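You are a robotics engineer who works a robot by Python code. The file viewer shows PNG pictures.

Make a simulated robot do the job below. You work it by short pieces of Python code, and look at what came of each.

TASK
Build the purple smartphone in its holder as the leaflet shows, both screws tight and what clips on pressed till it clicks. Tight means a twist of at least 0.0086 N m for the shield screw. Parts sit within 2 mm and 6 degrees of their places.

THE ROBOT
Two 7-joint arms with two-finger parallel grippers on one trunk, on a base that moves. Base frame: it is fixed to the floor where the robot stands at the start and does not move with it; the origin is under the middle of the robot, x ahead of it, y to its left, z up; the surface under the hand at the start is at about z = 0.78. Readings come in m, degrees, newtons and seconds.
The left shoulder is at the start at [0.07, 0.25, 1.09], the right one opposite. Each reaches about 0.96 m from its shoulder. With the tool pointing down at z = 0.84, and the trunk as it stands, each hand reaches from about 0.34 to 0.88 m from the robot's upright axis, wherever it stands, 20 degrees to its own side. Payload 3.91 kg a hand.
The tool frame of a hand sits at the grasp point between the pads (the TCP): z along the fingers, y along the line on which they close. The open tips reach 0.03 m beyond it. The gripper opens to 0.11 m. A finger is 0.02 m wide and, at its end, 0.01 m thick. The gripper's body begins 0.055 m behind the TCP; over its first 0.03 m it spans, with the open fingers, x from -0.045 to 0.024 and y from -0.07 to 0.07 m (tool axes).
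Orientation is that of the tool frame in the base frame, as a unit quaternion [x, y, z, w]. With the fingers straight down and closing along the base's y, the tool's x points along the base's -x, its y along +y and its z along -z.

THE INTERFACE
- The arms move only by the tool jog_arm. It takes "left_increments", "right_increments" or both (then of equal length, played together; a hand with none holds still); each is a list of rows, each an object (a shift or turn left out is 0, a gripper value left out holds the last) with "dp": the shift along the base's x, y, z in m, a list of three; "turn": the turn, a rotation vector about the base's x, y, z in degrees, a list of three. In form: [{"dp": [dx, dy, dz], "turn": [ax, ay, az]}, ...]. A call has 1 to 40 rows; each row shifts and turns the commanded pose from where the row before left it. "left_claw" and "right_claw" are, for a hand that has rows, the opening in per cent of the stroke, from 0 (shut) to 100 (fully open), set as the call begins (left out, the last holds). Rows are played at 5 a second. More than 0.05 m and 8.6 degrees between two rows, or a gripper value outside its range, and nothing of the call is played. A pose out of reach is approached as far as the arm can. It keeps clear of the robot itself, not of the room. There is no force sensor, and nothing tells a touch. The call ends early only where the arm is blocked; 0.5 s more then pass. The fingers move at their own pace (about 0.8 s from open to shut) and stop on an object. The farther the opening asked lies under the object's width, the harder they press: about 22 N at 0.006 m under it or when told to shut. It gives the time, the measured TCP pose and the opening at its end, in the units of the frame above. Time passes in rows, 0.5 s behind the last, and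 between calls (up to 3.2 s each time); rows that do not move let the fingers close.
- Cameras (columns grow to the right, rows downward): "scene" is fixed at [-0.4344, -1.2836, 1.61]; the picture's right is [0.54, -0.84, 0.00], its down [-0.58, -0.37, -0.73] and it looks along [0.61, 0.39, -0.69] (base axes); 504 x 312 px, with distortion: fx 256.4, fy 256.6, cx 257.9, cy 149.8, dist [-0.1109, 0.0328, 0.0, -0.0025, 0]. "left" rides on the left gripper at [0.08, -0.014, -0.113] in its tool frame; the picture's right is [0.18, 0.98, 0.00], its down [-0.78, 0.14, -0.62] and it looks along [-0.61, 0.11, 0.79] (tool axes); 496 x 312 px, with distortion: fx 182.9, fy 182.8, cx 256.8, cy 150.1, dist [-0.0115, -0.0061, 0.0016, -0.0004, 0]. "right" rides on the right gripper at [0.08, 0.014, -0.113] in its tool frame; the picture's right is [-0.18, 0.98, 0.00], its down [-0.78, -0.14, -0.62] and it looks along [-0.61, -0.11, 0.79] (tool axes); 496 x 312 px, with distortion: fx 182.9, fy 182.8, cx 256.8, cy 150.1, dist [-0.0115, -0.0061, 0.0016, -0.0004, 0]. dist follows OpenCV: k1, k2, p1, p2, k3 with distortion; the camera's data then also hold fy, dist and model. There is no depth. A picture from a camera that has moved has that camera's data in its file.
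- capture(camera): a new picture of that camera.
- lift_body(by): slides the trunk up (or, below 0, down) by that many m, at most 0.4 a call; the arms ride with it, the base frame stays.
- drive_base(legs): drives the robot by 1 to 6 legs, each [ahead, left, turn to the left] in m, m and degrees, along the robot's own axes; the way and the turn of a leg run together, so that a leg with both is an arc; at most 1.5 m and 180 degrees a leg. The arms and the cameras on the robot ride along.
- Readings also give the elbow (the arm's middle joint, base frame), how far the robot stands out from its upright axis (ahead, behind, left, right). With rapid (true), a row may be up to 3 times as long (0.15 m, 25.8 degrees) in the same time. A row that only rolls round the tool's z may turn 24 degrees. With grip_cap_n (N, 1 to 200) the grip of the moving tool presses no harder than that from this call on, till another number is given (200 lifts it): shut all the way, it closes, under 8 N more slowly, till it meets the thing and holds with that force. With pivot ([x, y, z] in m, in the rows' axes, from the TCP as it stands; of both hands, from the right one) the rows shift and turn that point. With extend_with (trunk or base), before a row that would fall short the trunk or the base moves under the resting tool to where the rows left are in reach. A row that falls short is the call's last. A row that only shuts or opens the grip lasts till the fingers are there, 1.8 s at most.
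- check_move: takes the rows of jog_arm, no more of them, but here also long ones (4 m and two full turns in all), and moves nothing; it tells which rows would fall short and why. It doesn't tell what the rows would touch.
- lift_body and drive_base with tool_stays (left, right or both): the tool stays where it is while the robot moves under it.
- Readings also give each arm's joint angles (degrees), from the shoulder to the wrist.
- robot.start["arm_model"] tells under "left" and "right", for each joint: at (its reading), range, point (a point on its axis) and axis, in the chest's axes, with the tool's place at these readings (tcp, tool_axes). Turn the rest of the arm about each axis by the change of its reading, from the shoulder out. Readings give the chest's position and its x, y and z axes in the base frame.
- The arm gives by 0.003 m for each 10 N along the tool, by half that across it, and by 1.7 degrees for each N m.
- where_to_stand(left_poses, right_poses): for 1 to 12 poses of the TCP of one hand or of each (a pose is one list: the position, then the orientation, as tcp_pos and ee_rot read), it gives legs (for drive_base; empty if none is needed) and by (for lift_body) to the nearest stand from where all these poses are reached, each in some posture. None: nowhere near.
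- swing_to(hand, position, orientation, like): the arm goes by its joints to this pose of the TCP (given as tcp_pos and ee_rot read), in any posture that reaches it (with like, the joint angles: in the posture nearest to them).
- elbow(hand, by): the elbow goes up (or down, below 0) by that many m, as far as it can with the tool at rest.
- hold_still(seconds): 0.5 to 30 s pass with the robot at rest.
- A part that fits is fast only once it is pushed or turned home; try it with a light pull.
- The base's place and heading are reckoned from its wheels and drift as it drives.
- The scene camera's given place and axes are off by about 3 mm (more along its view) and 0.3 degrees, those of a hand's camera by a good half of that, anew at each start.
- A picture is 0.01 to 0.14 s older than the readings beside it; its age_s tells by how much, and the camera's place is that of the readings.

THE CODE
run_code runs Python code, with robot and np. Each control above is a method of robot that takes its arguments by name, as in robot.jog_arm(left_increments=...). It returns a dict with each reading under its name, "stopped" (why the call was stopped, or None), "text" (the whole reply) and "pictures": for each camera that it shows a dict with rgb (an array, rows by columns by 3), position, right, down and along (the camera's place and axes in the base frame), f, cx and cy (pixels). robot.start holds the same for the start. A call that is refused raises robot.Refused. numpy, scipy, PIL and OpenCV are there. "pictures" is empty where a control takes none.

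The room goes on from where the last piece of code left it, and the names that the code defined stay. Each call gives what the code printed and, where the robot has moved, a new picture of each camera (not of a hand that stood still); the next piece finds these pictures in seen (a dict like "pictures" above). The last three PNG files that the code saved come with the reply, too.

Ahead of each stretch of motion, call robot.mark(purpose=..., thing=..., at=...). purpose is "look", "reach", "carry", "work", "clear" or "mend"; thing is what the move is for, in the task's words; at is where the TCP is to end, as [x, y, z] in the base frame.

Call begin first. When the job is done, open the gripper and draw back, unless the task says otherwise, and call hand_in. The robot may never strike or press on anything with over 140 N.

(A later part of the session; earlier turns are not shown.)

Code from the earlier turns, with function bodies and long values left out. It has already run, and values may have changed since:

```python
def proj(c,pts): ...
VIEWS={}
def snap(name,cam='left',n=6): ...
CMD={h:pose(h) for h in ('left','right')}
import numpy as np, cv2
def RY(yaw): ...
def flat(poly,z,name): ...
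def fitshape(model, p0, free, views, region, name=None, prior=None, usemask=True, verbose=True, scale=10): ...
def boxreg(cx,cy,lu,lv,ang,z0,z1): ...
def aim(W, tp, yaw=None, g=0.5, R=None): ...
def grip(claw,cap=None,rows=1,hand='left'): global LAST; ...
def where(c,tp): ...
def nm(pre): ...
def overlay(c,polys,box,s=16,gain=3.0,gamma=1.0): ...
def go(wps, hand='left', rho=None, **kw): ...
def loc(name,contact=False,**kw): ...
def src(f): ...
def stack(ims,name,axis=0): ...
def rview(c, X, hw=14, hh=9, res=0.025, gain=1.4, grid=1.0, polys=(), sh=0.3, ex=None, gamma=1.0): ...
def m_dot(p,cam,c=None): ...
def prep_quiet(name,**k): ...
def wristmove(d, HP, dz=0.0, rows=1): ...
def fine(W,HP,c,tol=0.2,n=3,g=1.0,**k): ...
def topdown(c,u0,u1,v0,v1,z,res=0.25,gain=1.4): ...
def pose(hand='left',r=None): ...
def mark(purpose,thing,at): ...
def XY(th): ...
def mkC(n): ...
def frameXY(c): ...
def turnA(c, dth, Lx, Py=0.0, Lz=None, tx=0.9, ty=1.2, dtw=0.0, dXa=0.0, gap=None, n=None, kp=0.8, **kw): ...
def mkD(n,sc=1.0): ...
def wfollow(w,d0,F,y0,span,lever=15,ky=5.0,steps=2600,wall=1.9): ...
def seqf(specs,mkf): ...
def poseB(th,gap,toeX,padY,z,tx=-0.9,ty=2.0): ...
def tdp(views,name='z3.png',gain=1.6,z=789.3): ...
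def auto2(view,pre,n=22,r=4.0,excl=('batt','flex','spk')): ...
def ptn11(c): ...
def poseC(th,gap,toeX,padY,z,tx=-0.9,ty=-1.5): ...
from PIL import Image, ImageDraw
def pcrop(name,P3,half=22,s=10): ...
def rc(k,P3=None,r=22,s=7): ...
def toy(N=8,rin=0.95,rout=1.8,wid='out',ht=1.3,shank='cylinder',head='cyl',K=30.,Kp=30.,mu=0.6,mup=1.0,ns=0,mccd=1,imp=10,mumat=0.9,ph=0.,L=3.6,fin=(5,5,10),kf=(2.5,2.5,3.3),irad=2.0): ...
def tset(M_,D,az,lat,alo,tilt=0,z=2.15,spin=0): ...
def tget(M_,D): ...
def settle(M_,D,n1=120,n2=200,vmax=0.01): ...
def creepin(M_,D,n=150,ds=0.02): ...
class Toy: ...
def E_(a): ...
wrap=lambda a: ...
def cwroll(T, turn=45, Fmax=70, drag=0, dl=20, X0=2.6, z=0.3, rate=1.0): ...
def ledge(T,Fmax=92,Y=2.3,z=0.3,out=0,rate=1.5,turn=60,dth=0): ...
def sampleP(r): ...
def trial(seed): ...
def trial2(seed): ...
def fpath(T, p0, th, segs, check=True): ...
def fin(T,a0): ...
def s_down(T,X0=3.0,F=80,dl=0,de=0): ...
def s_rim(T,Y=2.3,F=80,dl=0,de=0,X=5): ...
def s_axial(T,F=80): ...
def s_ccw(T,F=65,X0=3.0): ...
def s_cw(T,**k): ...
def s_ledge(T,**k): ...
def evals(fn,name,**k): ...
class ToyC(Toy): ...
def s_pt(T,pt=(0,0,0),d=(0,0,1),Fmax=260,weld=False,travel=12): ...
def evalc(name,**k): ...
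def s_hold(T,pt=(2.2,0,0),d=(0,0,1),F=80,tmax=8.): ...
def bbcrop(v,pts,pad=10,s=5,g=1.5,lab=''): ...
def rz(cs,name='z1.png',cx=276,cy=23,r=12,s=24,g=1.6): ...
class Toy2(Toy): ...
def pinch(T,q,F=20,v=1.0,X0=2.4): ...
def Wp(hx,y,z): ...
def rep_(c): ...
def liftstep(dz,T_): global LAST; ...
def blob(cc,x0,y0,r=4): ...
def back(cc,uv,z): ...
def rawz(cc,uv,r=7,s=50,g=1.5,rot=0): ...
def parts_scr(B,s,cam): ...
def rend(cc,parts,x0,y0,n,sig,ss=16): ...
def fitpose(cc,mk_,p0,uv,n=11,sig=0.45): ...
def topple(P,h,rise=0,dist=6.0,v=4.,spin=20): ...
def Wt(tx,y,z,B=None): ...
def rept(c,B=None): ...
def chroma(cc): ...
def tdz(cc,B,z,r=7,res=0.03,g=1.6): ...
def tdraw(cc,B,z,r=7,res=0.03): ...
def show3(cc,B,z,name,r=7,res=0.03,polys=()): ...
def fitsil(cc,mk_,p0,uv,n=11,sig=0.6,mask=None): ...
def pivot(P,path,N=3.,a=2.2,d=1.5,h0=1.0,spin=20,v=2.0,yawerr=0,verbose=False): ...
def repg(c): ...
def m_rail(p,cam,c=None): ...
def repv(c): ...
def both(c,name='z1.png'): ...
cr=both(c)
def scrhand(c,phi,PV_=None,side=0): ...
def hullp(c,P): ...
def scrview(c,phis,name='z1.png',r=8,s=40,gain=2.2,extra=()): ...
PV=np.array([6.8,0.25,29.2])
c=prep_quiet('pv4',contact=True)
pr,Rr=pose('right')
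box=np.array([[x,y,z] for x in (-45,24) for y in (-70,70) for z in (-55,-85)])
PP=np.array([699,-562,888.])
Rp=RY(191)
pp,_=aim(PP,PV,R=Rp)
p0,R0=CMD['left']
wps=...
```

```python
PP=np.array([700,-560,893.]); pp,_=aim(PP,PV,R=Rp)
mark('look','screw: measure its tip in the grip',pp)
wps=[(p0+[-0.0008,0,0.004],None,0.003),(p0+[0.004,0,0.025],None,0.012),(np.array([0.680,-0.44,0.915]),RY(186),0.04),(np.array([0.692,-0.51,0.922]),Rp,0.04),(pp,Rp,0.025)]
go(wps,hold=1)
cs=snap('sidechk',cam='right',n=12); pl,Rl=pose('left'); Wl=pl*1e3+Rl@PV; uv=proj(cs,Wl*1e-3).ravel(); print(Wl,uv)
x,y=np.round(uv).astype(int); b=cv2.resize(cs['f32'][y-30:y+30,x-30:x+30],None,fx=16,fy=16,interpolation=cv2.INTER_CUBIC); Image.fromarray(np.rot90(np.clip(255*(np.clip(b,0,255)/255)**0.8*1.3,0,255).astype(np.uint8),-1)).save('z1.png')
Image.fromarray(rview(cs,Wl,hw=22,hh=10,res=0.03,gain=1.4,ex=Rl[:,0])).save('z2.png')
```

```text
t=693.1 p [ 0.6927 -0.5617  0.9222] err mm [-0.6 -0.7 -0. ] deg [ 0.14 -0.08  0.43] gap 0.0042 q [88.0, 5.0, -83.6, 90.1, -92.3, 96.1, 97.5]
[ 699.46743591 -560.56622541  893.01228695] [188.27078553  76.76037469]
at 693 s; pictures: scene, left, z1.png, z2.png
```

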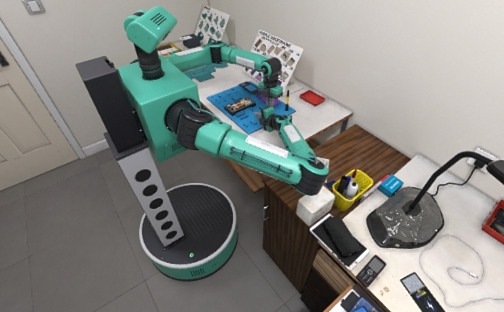

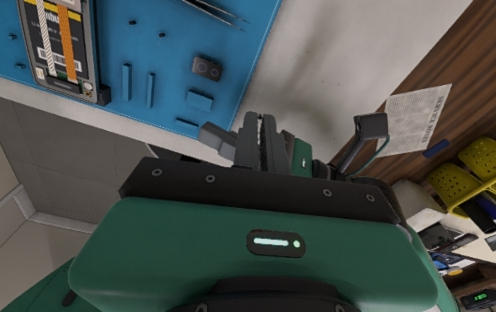

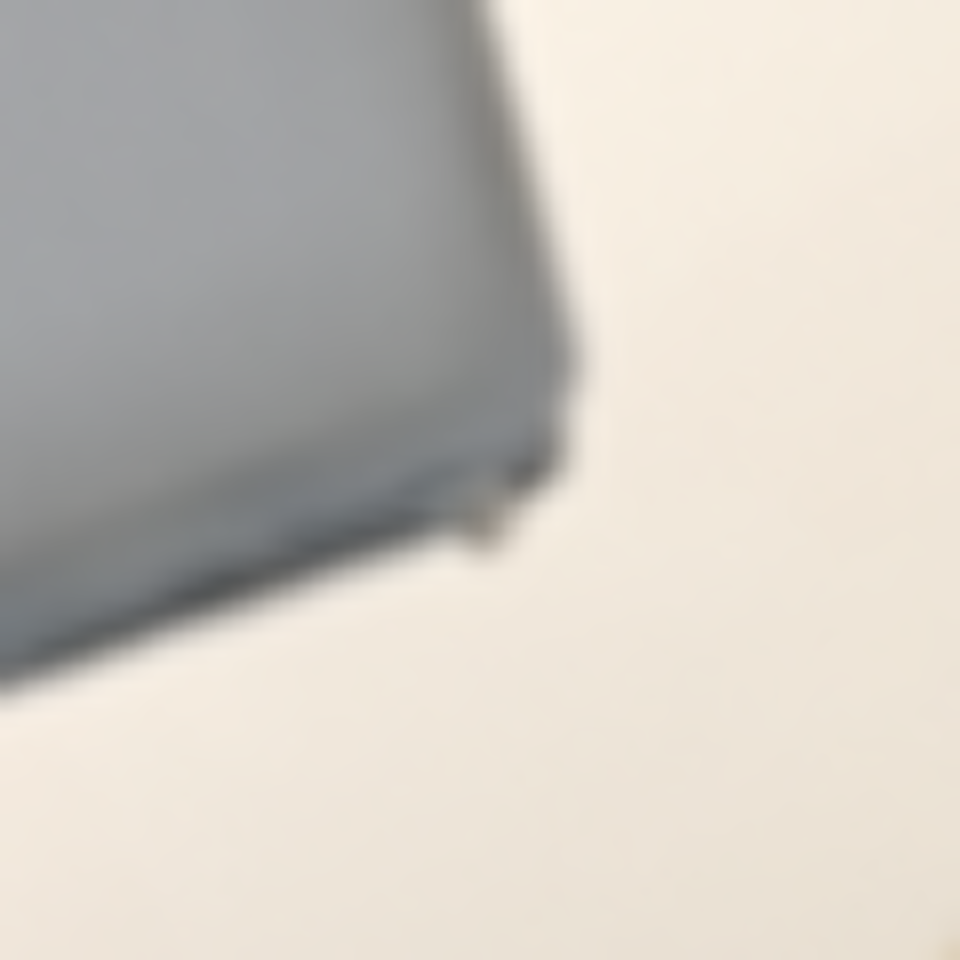

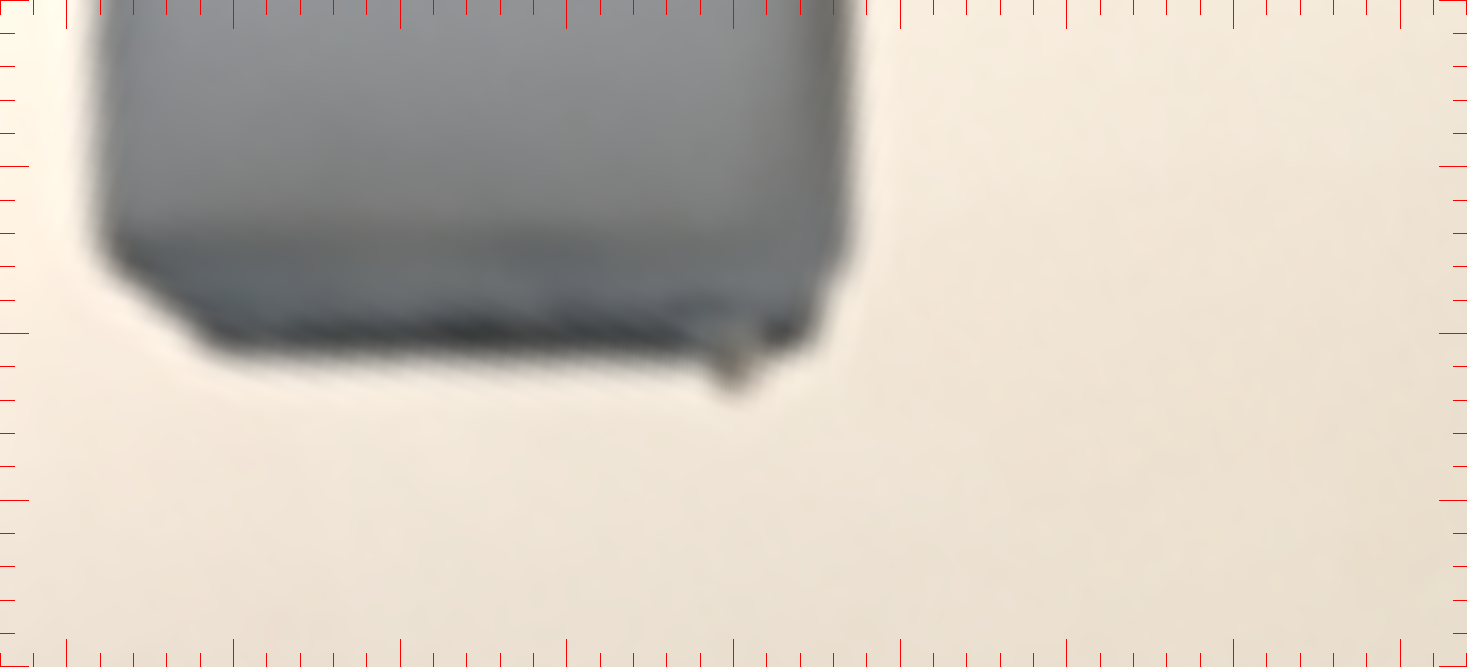

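```python
cl=snap('sidechkL',cam='left',n=12)
ref=VIEWS['pv4']
# use the calibrated camera-in-hand pose of a localised view
cl2=dict(ref); cl2['f32']=cl['f32']; cl2['rgb']=cl['rgb']
def scrview2(c,phis,name='z1.png',r=8,s=40,gain=1.3,PV_=None):
    uv=proj(c,where(c,PV+[1,0,1])*1e-3).round().astype(int).ravel(); box=(uv[0]-r,uv[1]-r,uv[0]+r,uv[1]+r)
    g=c['gap']*500; tl=[(np.array([where(c,[9.5,0.25+k*g,31.2]),where(c,[9.5,0.25+k*(g+4),31.2])]),(255,255,0)) for k in (1,-1)]
    ims=[overlay(c,[],box,s=s,gain=gain,gamma=0.8)]
    for ph in phis:
        pl=[(hullp(c,P),(255,0,0)) for P,k in parts_scr(*scrhand(c,ph,PV_),c['position']*1e3) if k in('sk','side')]
        ims.append(overlay(c,pl+tl,box,s=s,gain=gain,gamma=0.8))
    stack(ims,name,axis=1)
scrview2(cl2,[15,0])
Image.fromarray(rview(cs,Wl+Rl@np.array([0.5,0,1]),hw=6,hh=5,res=0.012,gain=1.3,ex=Rl[:,0],gamma=0.8)).save('z2.png')
```

```text
at 693 s; pictures: z1.png, z2.png
```

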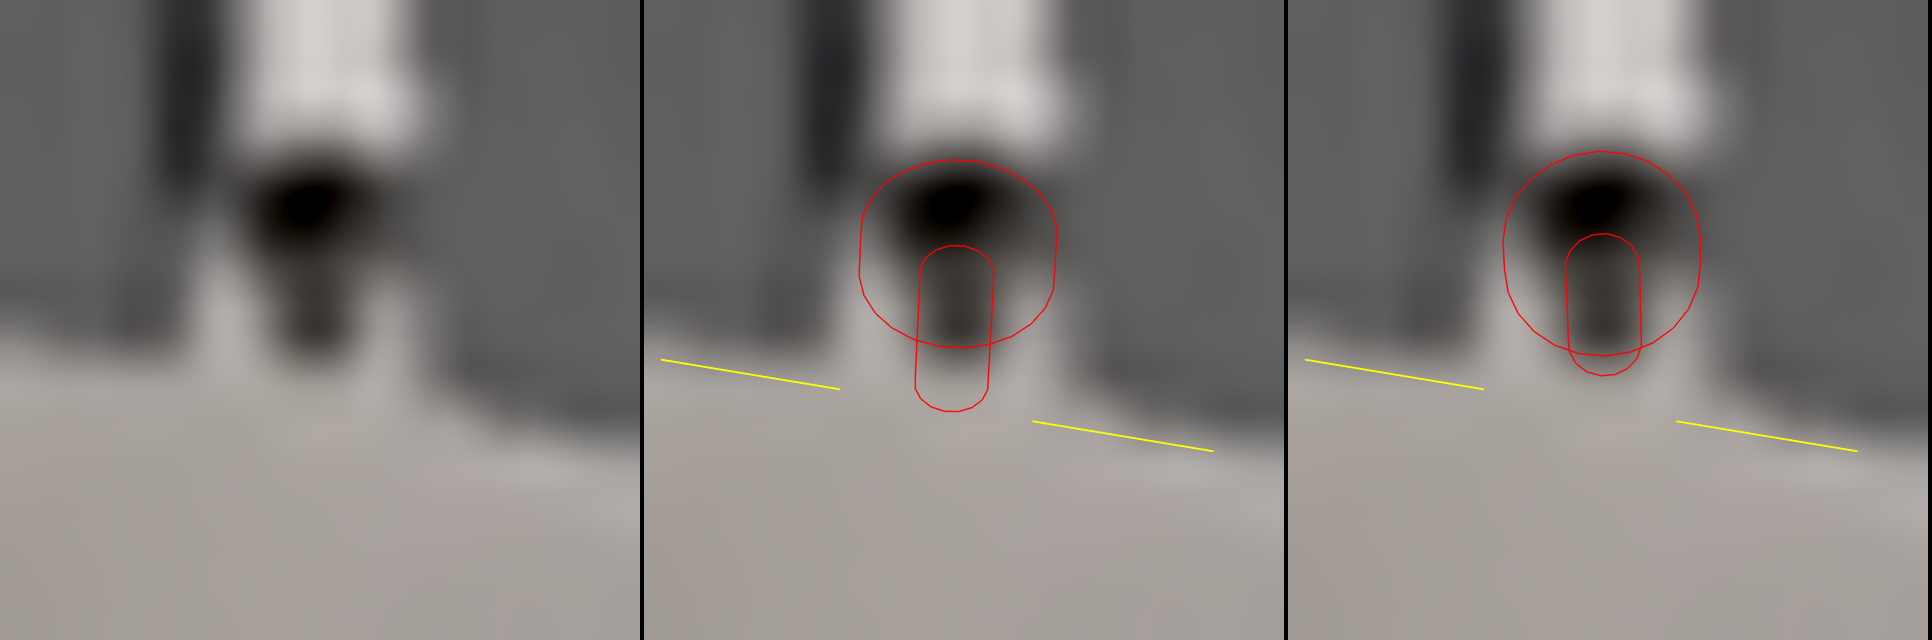

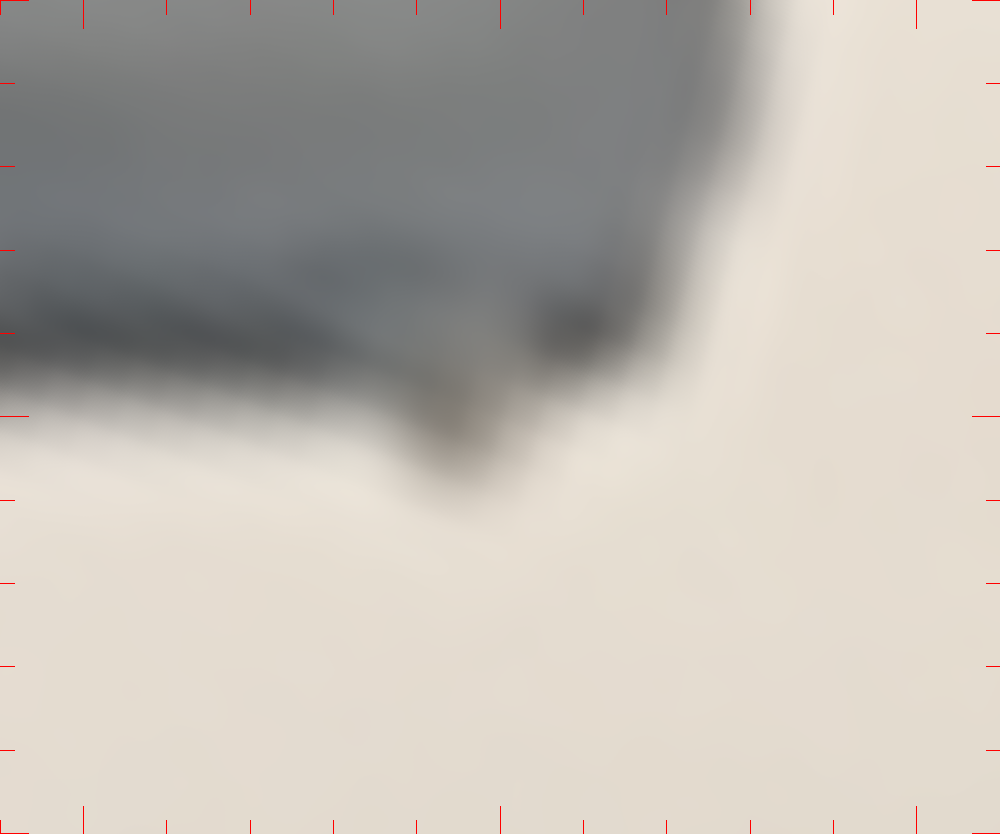

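```python
HT=np.array([6.4,0.25,33.6]); H1=np.array([710.5,-311.3,811.15]); TH=-5.; X_,Y_=XY(TH); Rd=RY(TH+180)
mark('carry','screw into the shield',(H1-Rd@HT)*1e-3)
p0,R0=CMD['left']; p1,_=aim(H1+[-2,0,14],HT,R=Rd)
wps=[(np.array([0.695,-0.47,0.915]),RY(186),0.04),(np.array([0.700,-0.36,0.880]),RY(178),0.04),(p1+[0,0,0.006],Rd,0.025),(p1,Rd,0.006)]
go(wps,rho=0.4); c=loc('in1',search=0.004)
print(where(c,HT)-H1)
im=topdown(c,695,750,-372,-296,811.15,res=0.07,gain=1.6); Image.fromarray(im).save('z1.png')
```

```text
t=695.4 p [ 0.7006 -0.3093  0.8605] err mm [-1.6  1.2  1.7] deg [-0.01  0.11  0.59] gap 0.0042 q [82.4, 40.2, -85.9, 111.4, -95.9, 91.2, 67.5]
pose [ 700.32 -310.72  860.41] sd [0.2  0.22 0.41] n 26 rms px 0.40 d_read [-0.34 -1.15 -0.57  0.02 -0.02  0.07] bad [('Bfped1', [0.8, -0.8]), ('Cphone3', [-1.5, -0.5])]
  act-cmd [-1.83 -0.23  1.66] deg [-0.04  0.02  0.68] yaw 175.68 tool z [-0.0004 -0.0006 -1.    ] TIP [ 700.3  -310.74  830.41]
  off-mean [-1.49  0.23  2.18]
[-3.83384948 -0.17646794 15.6573503 ]
at 695 s; pictures: scene, left, z1.png
```

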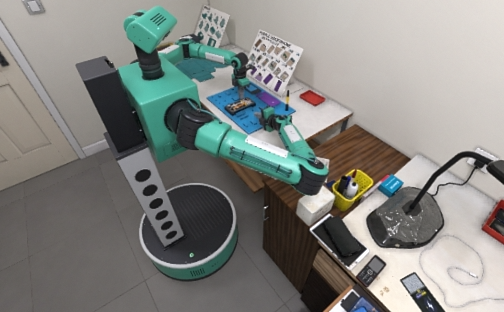

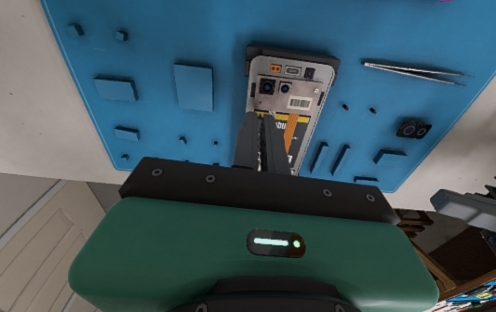

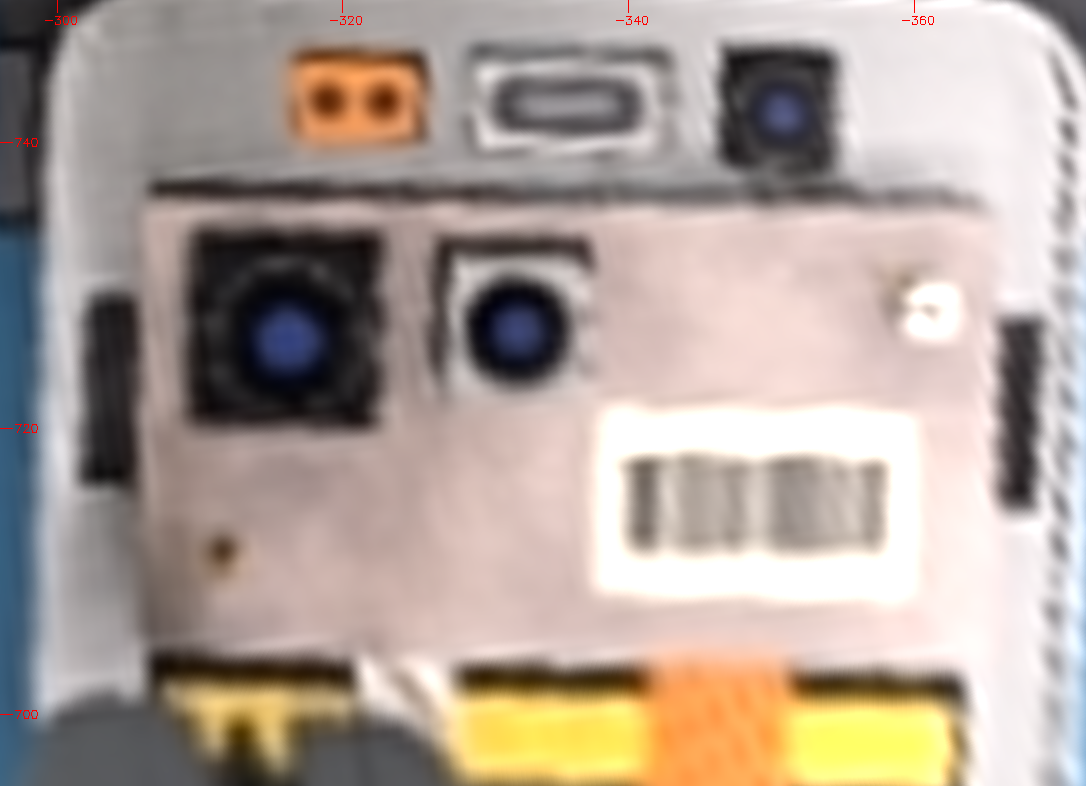

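```python
olds=[k for k in ['sh6','sh7','sc1','sc3','sc4','sc5','sd2','sd3','se1','se2','se3'] if k in VIEWS and 'p' in VIEWS[k]]
print([(k,np.round(VIEWS[k]['position']*1e3).tolist()) for k in olds])
ims=[]
for k in ['in1']+olds:
    im=topdown(VIEWS[k],702,736,-366,-304,811.15,res=0.13,gain=1.5); cv2.putText(im,k,(5,40),0,0.7,(0,255,0),2); ims.append(im)
while len(ims)%4: ims.append(ims[0]*0)
Image.fromarray(np.concatenate([np.concatenate(ims[i:i+4],1) for i in range(0,len(ims),4)],0)).save('z1.png')
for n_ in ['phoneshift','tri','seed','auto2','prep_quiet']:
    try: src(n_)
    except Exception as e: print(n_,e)
```

```text
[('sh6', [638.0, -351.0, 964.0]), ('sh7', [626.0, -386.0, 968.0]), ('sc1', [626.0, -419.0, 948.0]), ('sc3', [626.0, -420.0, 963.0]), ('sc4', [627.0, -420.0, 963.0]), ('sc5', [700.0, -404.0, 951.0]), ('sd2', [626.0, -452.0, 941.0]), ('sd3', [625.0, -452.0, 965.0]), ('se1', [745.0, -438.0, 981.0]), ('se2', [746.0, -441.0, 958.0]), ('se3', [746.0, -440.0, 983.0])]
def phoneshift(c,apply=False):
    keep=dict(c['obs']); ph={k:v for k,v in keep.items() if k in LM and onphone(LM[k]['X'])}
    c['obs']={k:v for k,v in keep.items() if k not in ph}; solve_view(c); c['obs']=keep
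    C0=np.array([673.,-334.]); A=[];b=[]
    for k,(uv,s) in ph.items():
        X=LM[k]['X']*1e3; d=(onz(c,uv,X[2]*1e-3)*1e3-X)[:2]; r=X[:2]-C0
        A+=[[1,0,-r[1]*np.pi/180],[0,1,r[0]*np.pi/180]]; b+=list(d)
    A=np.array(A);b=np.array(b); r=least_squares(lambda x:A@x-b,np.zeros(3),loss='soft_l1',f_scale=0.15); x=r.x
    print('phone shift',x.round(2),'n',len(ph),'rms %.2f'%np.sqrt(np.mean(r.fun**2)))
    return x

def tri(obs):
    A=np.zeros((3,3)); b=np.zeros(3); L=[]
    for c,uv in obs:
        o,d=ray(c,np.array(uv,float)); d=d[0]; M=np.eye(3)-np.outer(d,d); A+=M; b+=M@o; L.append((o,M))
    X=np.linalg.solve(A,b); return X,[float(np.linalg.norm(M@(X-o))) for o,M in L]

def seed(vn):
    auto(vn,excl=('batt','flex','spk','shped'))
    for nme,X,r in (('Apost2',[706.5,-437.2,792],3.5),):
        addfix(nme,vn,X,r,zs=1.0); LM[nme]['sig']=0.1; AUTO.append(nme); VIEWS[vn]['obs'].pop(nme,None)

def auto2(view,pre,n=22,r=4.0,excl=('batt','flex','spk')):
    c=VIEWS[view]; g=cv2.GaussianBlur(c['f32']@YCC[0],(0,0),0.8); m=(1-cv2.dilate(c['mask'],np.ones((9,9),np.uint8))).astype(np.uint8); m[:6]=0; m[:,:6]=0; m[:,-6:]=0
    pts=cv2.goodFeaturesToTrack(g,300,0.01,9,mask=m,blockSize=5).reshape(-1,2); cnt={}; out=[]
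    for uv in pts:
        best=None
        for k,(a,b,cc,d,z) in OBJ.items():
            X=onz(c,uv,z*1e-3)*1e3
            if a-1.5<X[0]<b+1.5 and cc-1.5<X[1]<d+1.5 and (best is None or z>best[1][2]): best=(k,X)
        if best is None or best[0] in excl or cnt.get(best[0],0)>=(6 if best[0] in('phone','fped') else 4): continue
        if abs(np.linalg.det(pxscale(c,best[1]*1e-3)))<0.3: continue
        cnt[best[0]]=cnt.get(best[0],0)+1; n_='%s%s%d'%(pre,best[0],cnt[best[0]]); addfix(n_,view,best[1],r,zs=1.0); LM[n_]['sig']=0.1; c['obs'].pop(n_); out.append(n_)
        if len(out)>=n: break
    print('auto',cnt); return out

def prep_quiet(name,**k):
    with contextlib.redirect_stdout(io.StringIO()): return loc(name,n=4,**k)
at 695 s; pictures: z1.png
```

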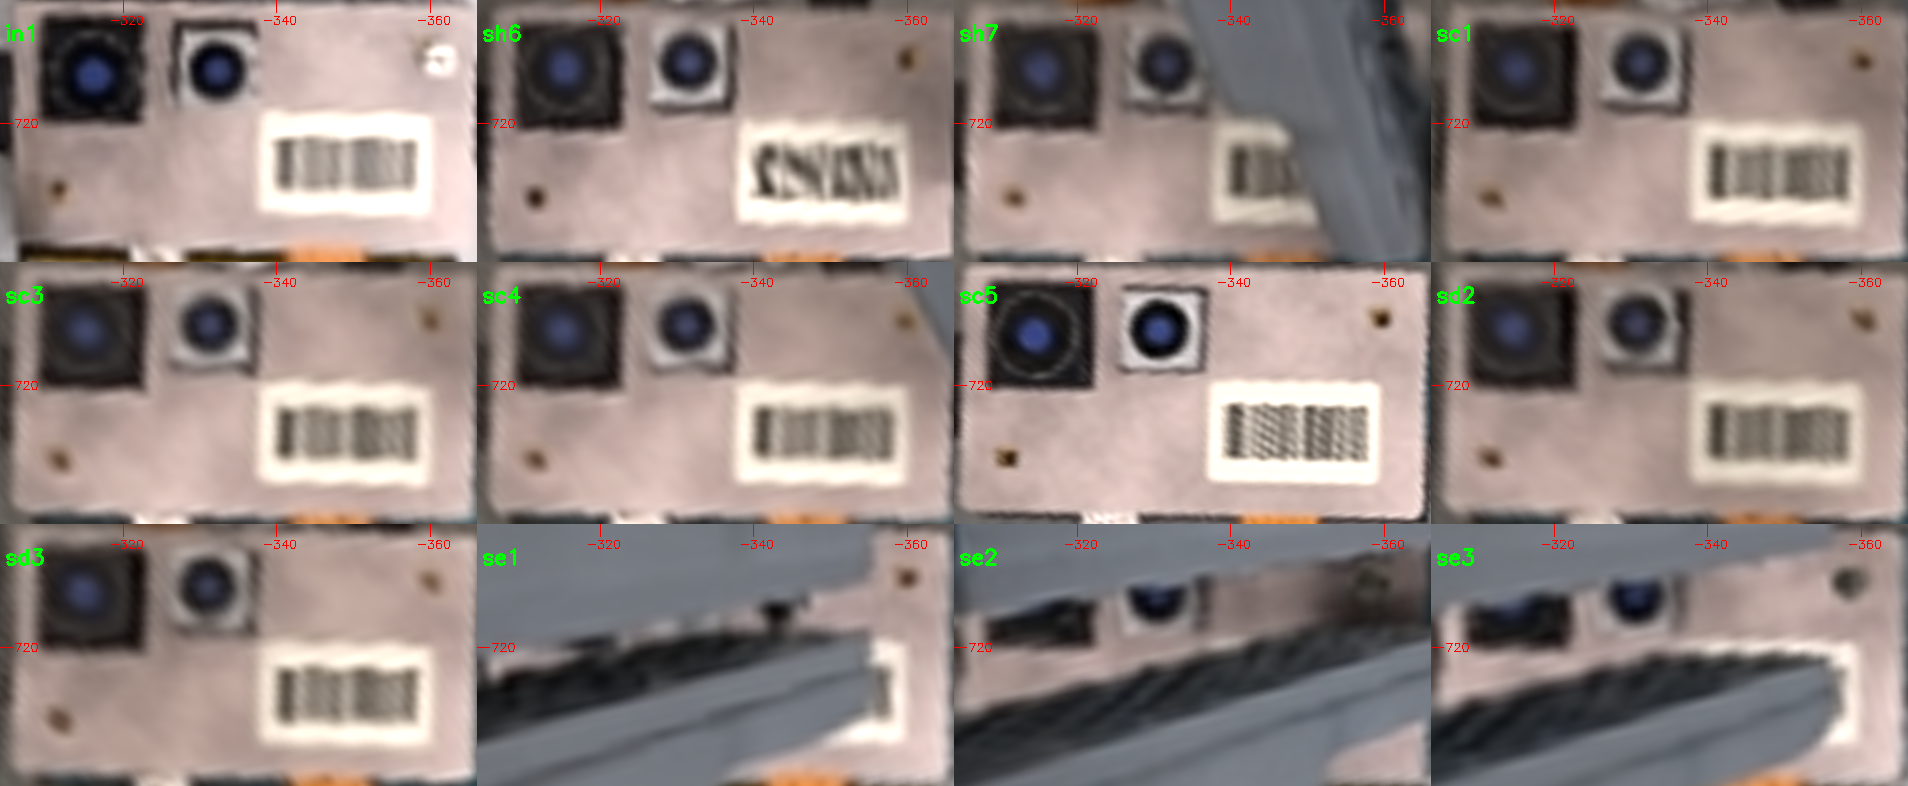

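```python
def rectp(x,y,lu,lv,ang):
    a=np.radians(ang); R2=np.array([[np.cos(a),-np.sin(a)],[np.sin(a),np.cos(a)]]); return np.array([[-1,-1],[1,-1],[1,1],[-1,1]])*[lu/2,lv/2]@R2.T+[x,y]
def m_lab(p,cam,c=None): return flat(rectp(p['x'],p['y'],p['lu'],p['lv'],p['ang']),p['z'],'l')+flat(rectp(p['x']+p['bx'],p['y']+p['by'],p['bu'],p['bv'],p['ang']),p['z'],'b')
def fitsh(v,x0=0,h2=False):
    L=fitshape(m_lab,dict(x=713.7+x0,y=-349,lu=12.6,lv=22,ang=-1,z=811.15,bx=0,by=0,bu=6.8,bv=18),['x','y','lu','lv','ang','bx','by'],[v],boxreg(713.7+x0,-349,16,25,0,811,811.3),None,verbose=False)
    Hh=fitshape(m_dot,dict(x=710.5+x0,y=-311.3,r=1.1,z=811.15),['x','y','r'],[v],boxreg(710.5+x0,-311.3,6,6,0,811,811.3),None,verbose=False)
    d=v['position']*1e3-[Hh['x'],Hh['y'],811.15]
    print('label %.2f %.2f ang %.2f size %.1f %.1f| hole %.2f %.2f r %.2f | rel %.2f %.2f | view slope %.2f %.2f'%(L['x'],L['y'],L['ang'],L['lu'],L['lv'],Hh['x'],Hh['y'],Hh['r'],Hh['x']-L['x'],Hh['y']-L['y'],d[0]/d[2],d[1]/d[2])); return L,Hh
for k in ['sh6','sc1','sc3','sc5','sd2']: print(k,end=' '); fitsh(VIEWS[k])
print('in1',end=' '); L_,H_=fitsh(c,0.9)
```

```text
sh6 label 713.36 -348.63 ang -1.29 size 13.0 21.9| hole 710.34 -311.56 r 1.30 | rel -3.03 37.07 | view slope -0.48 -0.26
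sc1 label 713.42 -348.67 ang -1.50 size 13.0 21.9| hole 710.32 -311.82 r 1.34 | rel -3.10 36.85 | view slope -0.61 -0.78
sc3 label 713.69 -348.73 ang -0.81 size 13.0 22.4| hole 710.29 -311.68 r 1.40 | rel -3.40 37.05 | view slope -0.55 -0.71
sc5 label 713.93 -348.12 ang -1.07 size 13.0 22.3| hole 710.52 -311.02 r 1.27 | rel -3.41 37.10 | view slope -0.07 -0.67
sd2 label 713.73 -348.97 ang -0.99 size 12.9 22.4| hole 710.51 -311.79 r 1.16 | rel -3.22 37.18 | view slope -0.65 -1.08
in1 label 714.77 -349.01 ang -0.69 size 12.9 22.3| hole 711.46 -311.49 r 0.95 | rel -3.31 37.52 | view slope 0.43 0.07
at 695 s; pictures: none, as the robot has not moved
```

```python
auto2('in1','E')
H1=np.array([711.38,-311.49,811.15]); LAB0=np.array([L_['x'],L_['y']])
TH=-4.3; X_,Y_=XY(TH); Rd=RY(TH+180)
def labfit(c,hole_=True):
    L=fitshape(m_lab,dict(L_),['x','y'],[c],boxreg(L_['x'],L_['y'],16,25,0,811,811.3),None,verbose=False); d=np.array([L['x'],L['y']])-LAB0; s='label shift %s'%d.round(2)
    if hole_:
        Hh=fitshape(m_dot,dict(H_),['x','y'],[c],boxreg(H_['x']+0.5,H_['y'],5,6,0,811,811.3),None,verbose=False); s+=' hole shift %s'%np.round([Hh['x']-H_['x'],Hh['y']-H_['y']],2)
    e=where(c,HT)-H1; print(s,'| tip err',e.round(2),'corrected',(e[:2]-d).round(2),'gap',c['gap'],'off',c['off'].round(2),'tilt',np.degrees(c['R'][:2,2]).round(2)); return d
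p0,R0=CMD['left']; p1,_=aim(H1+[0,0,3.2],HT,R=Rd)
go([(p1+[0,0,0.004],Rd,0.005),(p1,Rd,0.002)],quiet=True); c=loc('in2'); d=labfit(c)
Image.fromarray(bbcrop(c,[H1],pad=18,s=22,g=1.5)).save('z1.png')
```

```text
auto {'phone': 6, 'shield': 4, 'fped': 2, 'deco': 4, 'shped': 2}
pose [ 705.54 -310.18  846.24] sd [0.13 0.11 0.32] n 45 rms px 0.37 d_read [ 0.41 -0.68 -0.31  0.   -0.07  0.08] bad [('Bshped1', [-0.8, 0.1]), ('Bfped2', [1.6, -0.8]), ('Cshped1', [0.7, -0.8]), ('Dshped1', [-0.8, -0.1]), ('Dfped2', [0.1, -0.8]), ('Edeco4', [-1.3, 0.5])]
  act-cmd [ 0.52  0.57 -1.72] deg [-0.07 -0.01  0.  ] yaw 175.70 tool z [ 0.0002 -0.0013 -1.    ] TIP [ 705.55 -310.22  816.24]
  off-mean [-0.97  0.8   0.47]
label shift [ 0.05 -0.03] hole shift [-0.03  0.96] | tip err [0.53 0.54 1.49] corrected [0.48 0.57] gap 0.0042 off [-0.97  0.8   0.47] tilt [ 0.01 -0.07]
at 697 s; pictures: scene, left, z1.png
```

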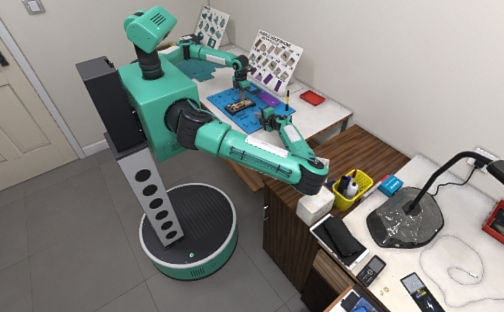

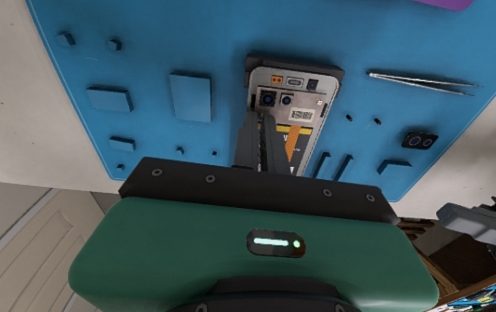

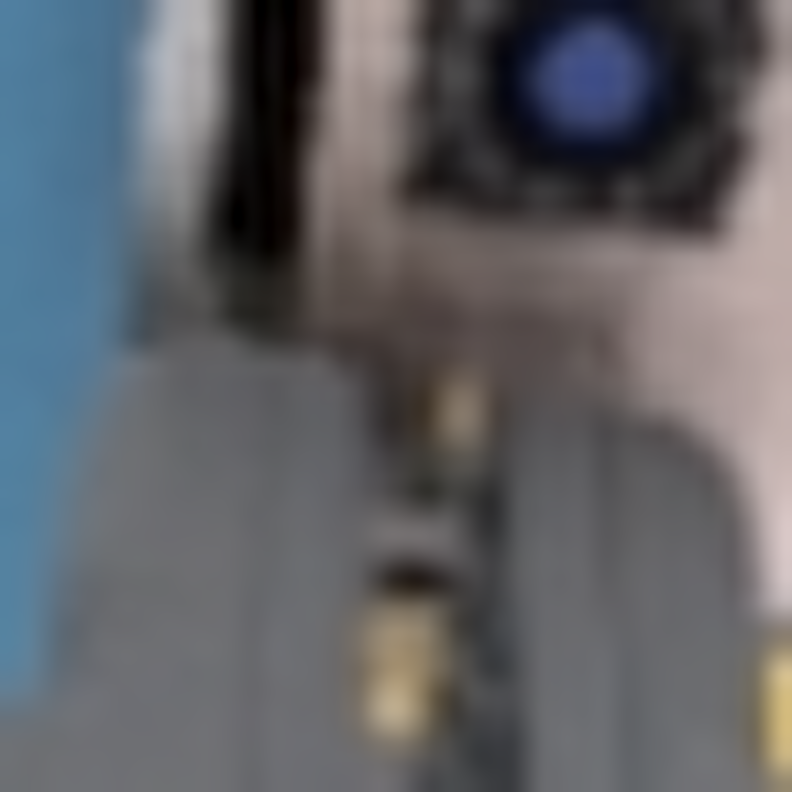

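```python
c=fine(H1+np.r_[d,0],HT,c,tol=0.17,n=3,g=0.9); d=labfit(c,False)
Image.fromarray(bbcrop(c,[H1],pad=18,s=22,g=1.5)).save('z1.png')
```

```text
wrist [-0.43 -0.51] -> err [-0.05  0.07  2.88] gap 0.0042 q [ 81.3  39.9 -86.5 110.3 -97.2  90.2  66.8]
label shift [ 0.05 -0.05] | tip err [0.   0.04 2.88] corrected [-0.05  0.09] gap 0.0042 off [-1.08  0.71  1.68] tilt [ 0.04 -0.03]
at 697 s; pictures: scene, z1.png
```

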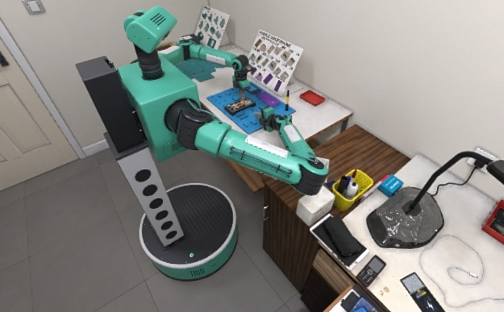

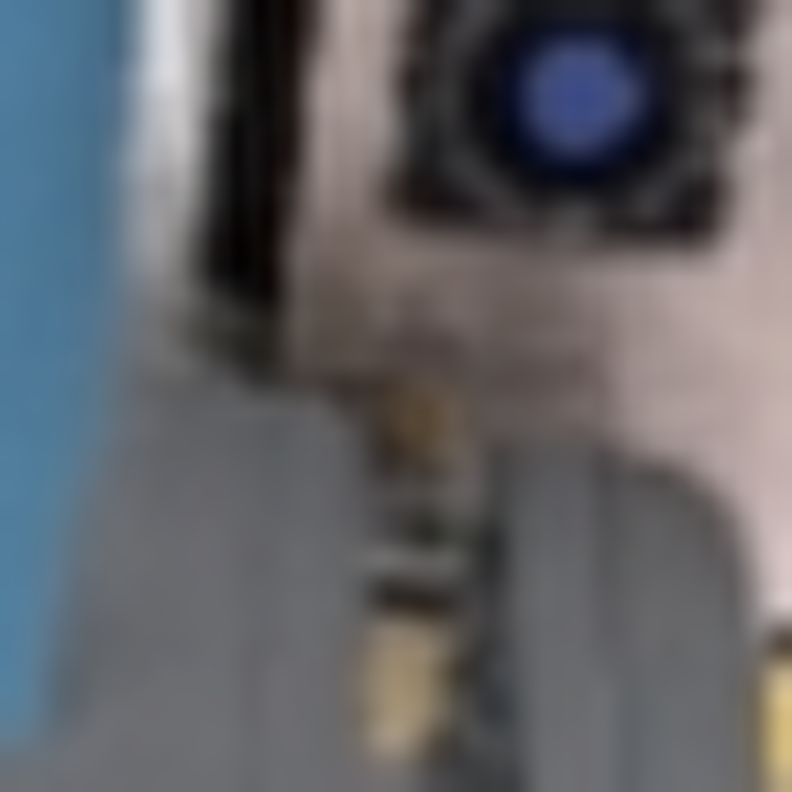

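```python
p0,R0=CMD['left']; go([(p0+[0,0,-0.0017],None,0.001)],quiet=True); c=prep_quiet('in3',contact=True); d=labfit(c,False)
```

```text
label shift [ 0.06 -0.05] | tip err [-0.17  0.18  0.58] corrected [-0.22  0.23] gap 0.0042 off [-1.22  0.7   0.96] tilt [-0.02 -0.1 ]
at 698 s; pictures: scene
```

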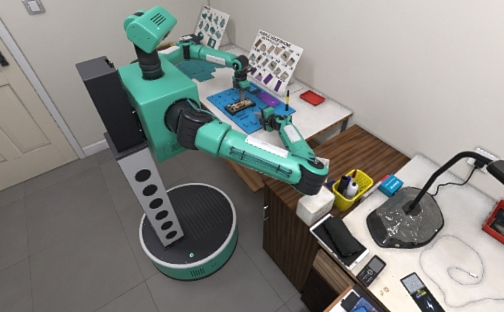

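```python
wristmove(np.array([0.12,-0.2]),HT,dz=-1.3); c=prep_quiet('in4',contact=True); d=labfit(c,False)
Image.fromarray(bbcrop(c,[H1],pad=14,s=26,g=1.7)).save('z1.png')
```

```text
label shift [ 0.   -0.02] | tip err [ 0.01 -0.29 -0.71] corrected [ 0.01 -0.28] gap 0.0042 off [-1.14  0.34  0.98] tilt [-0.03 -0.02]
at 698 s; pictures: scene, z1.png
```

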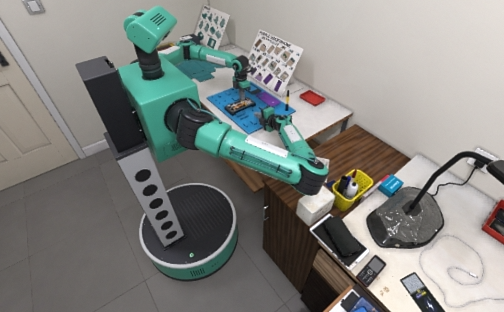

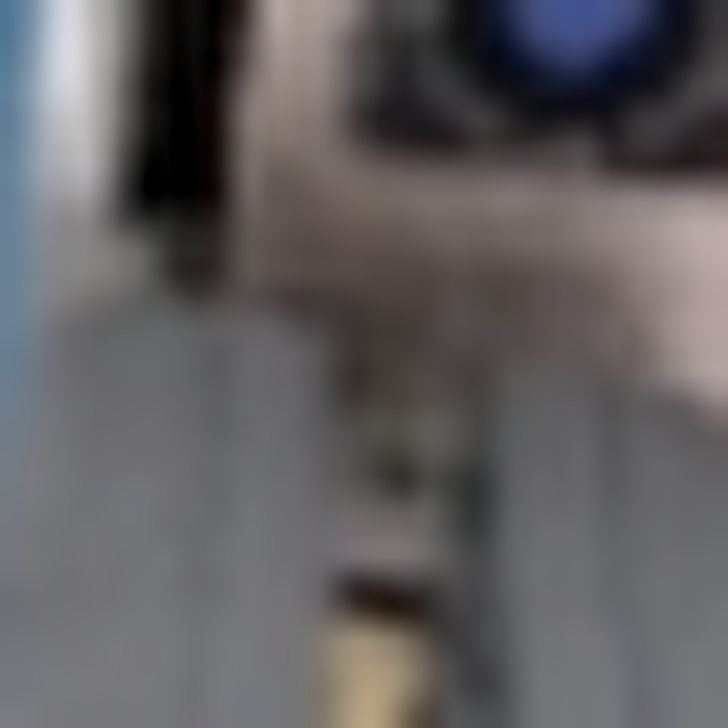

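```python
wristmove(np.array([-0.05,0.12]),HT,dz=-1.2); c=prep_quiet('in5',contact=True); d=labfit(c,False)
ims=[]
for k in ('in3','in4','in5'):
    v=VIEWS[k]; uv=proj(v,where(v,PV+[1,0,1])*1e-3).round().astype(int).ravel(); ims.append(overlay(v,[],(uv[0]-8,uv[1]-8,uv[0]+8,uv[1]+8),s=36,gain=2.2,gamma=0.8))
stack(ims,'z1.png',axis=1)
```

```text
label shift [0. 0.] | tip err [ 0.78 -0.4  -1.09] corrected [ 0.78 -0.4 ] gap 0.0043 off [-0.35  0.13  1.79] tilt [ 0.01 -0.01]
at 699 s; pictures: scene, z1.png
```

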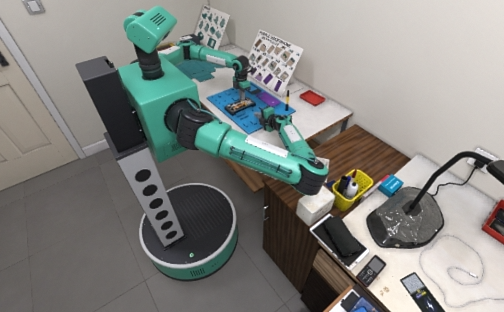

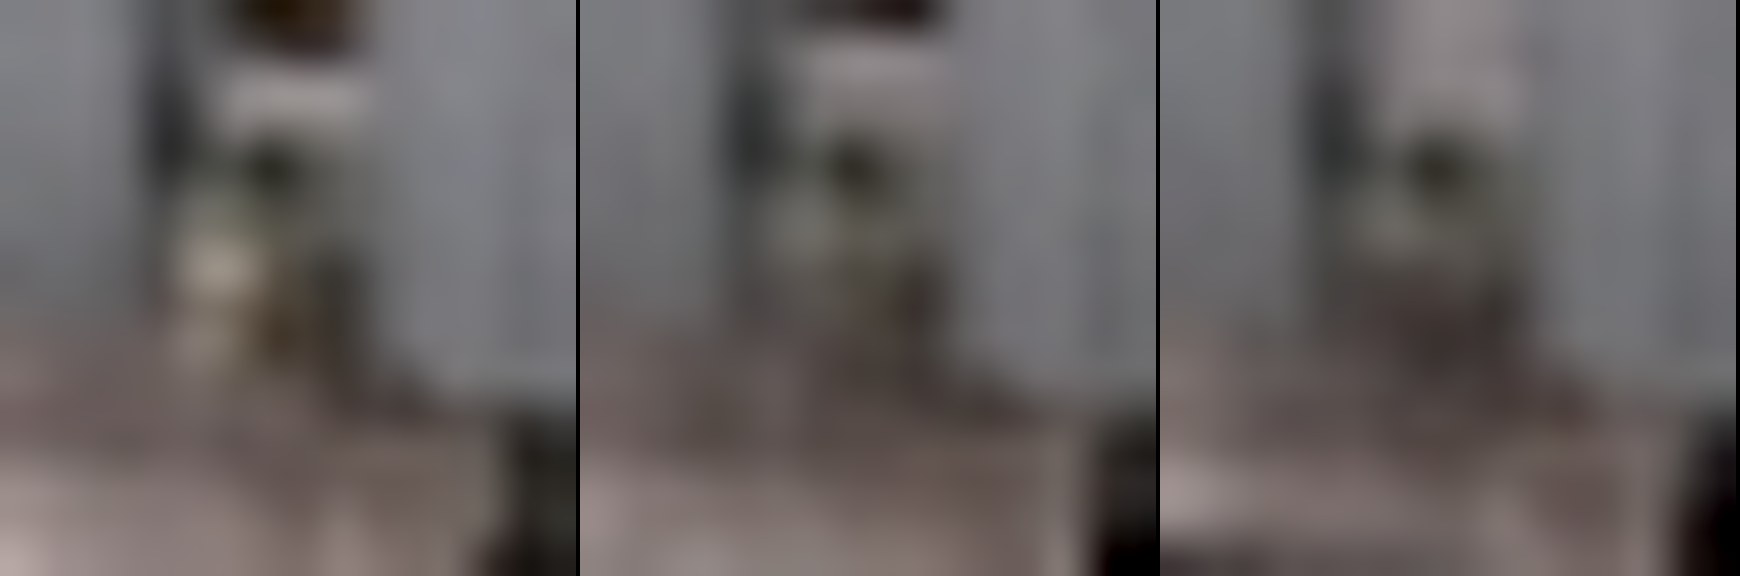

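```python
wristmove(np.array([-0.85,0.35]),HT,dz=0); c=prep_quiet('in6',contact=True); d=labfit(c,False)
```

```text
label shift [0.11 0.03] | tip err [-0.14 -0.03 -2.43] corrected [-0.25 -0.06] gap 0.0041 off [-0.58  0.26  0.44] tilt [ 0.06 -0.1 ]
at 699 s; pictures: scene
```

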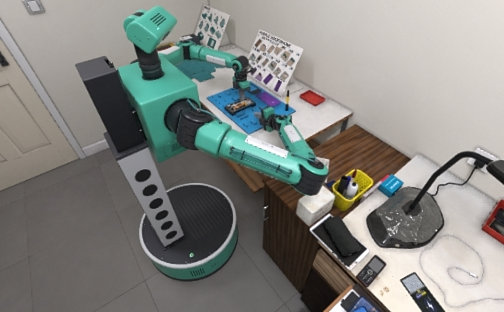

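```python
mark('clear','screw',CMD['left'][0]+[0,0,0.02])
grip(8.0,200,rows=2)
p0,R0=CMD['left']; go([(p0+[0,0,0.004],None,0.002),(p0+[0,0,0.018],None,0.007)],quiet=True); c=loc('in7'); 
im=topdown(c,702,736,-366,-304,813.8,res=0.05,gain=1.4); Image.fromarray(im).save('z1.png')
```

```text
t=700.0 gap 0.0082 None
pose [ 703.29 -311.29  859.53] sd [0.14 0.11 0.34] n 45 rms px 0.38 d_read [ 0.23 -0.98 -0.07  0.03 -0.03  0.13] bad [('Bfped1', [0.6, -0.8]), ('Cfped1', [1.3, -0.6]), ('Cshped1', [1.2, -0.4]), ('Cphone3', [-1.5, -0.7]), ('Cdeco4', [0.9, 0.3]), ('Dshped1', [-0.8, 0.0])]
  act-cmd [-1.55 -0.56 -0.78] deg [-0.02  0.09  0.03] yaw 175.72 tool z [-0.0004 -0.0022 -1.    ] TIP [ 703.28 -311.36  829.53]
  off-mean [-2.13 -0.3  -0.34]
at 701 s; pictures: scene, left, z1.png
```

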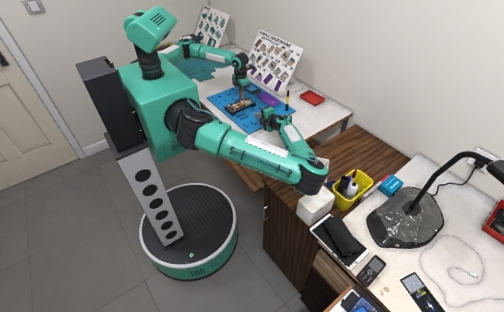

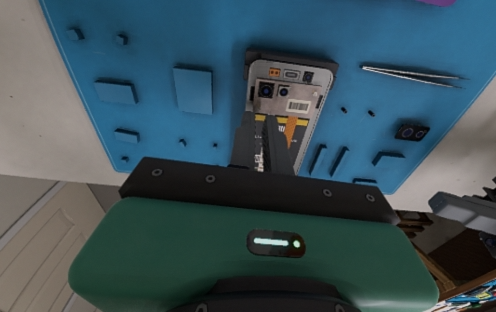

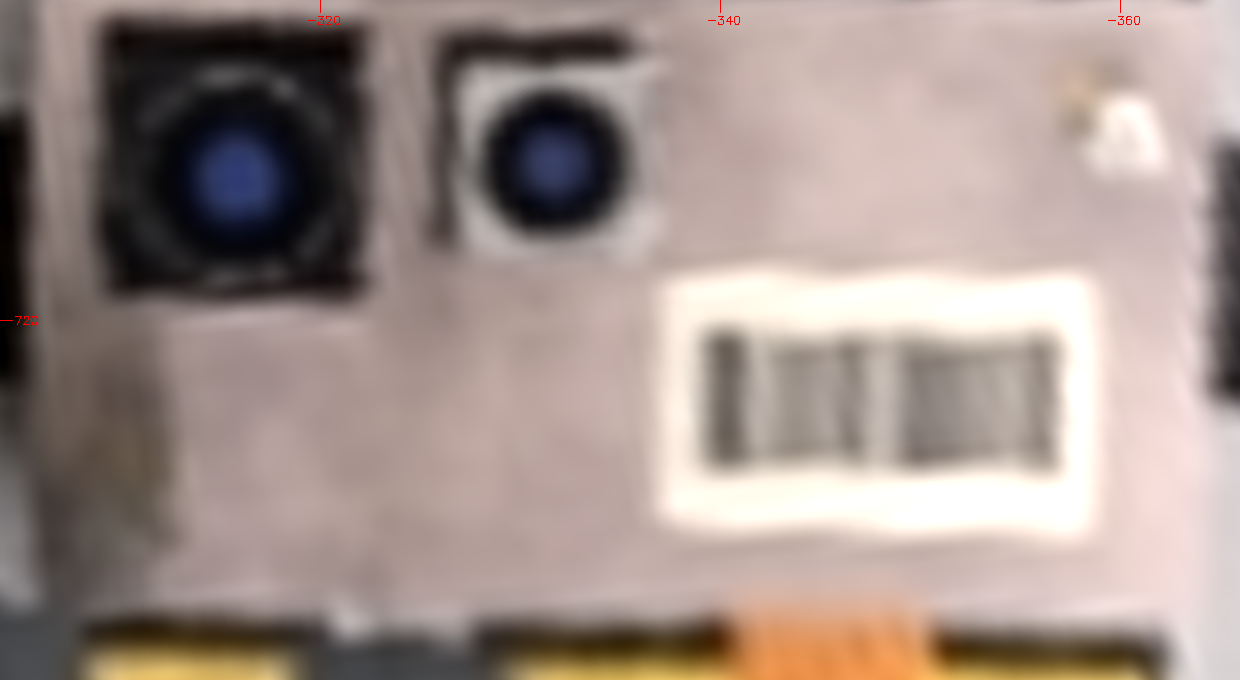

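```python
cr=snap(nm('R'),cam='right',n=10)
a=bbcrop(c,[H1+[0,0,2]],pad=20,s=20,g=1.6); a0=bbcrop(VIEWS['in1'],[H1+[0,0,2]],pad=20,s=20,g=1.6)
h=min(a.shape[0],a0.shape[0]); Image.fromarray(np.concatenate([a0[:h],a[:h]],1)).save('z1.png')
uv=proj(cr,H1*1e-3).ravel(); print(uv); x,y=np.round(uv).astype(int); y=max(y,20)
b=cv2.resize(cr['f32'][y-20:y+20,x-20:x+20],None,fx=22,fy=22,interpolation=cv2.INTER_CUBIC); Image.fromarray(np.rot90(np.clip(255*(np.clip(b,0,255)/255)**0.8*1.5,0,255).astype(np.uint8),-1)).save('z2.png')
```

```text
[244.37424544  22.39753055]
at 701 s; pictures: z1.png, z2.png
```

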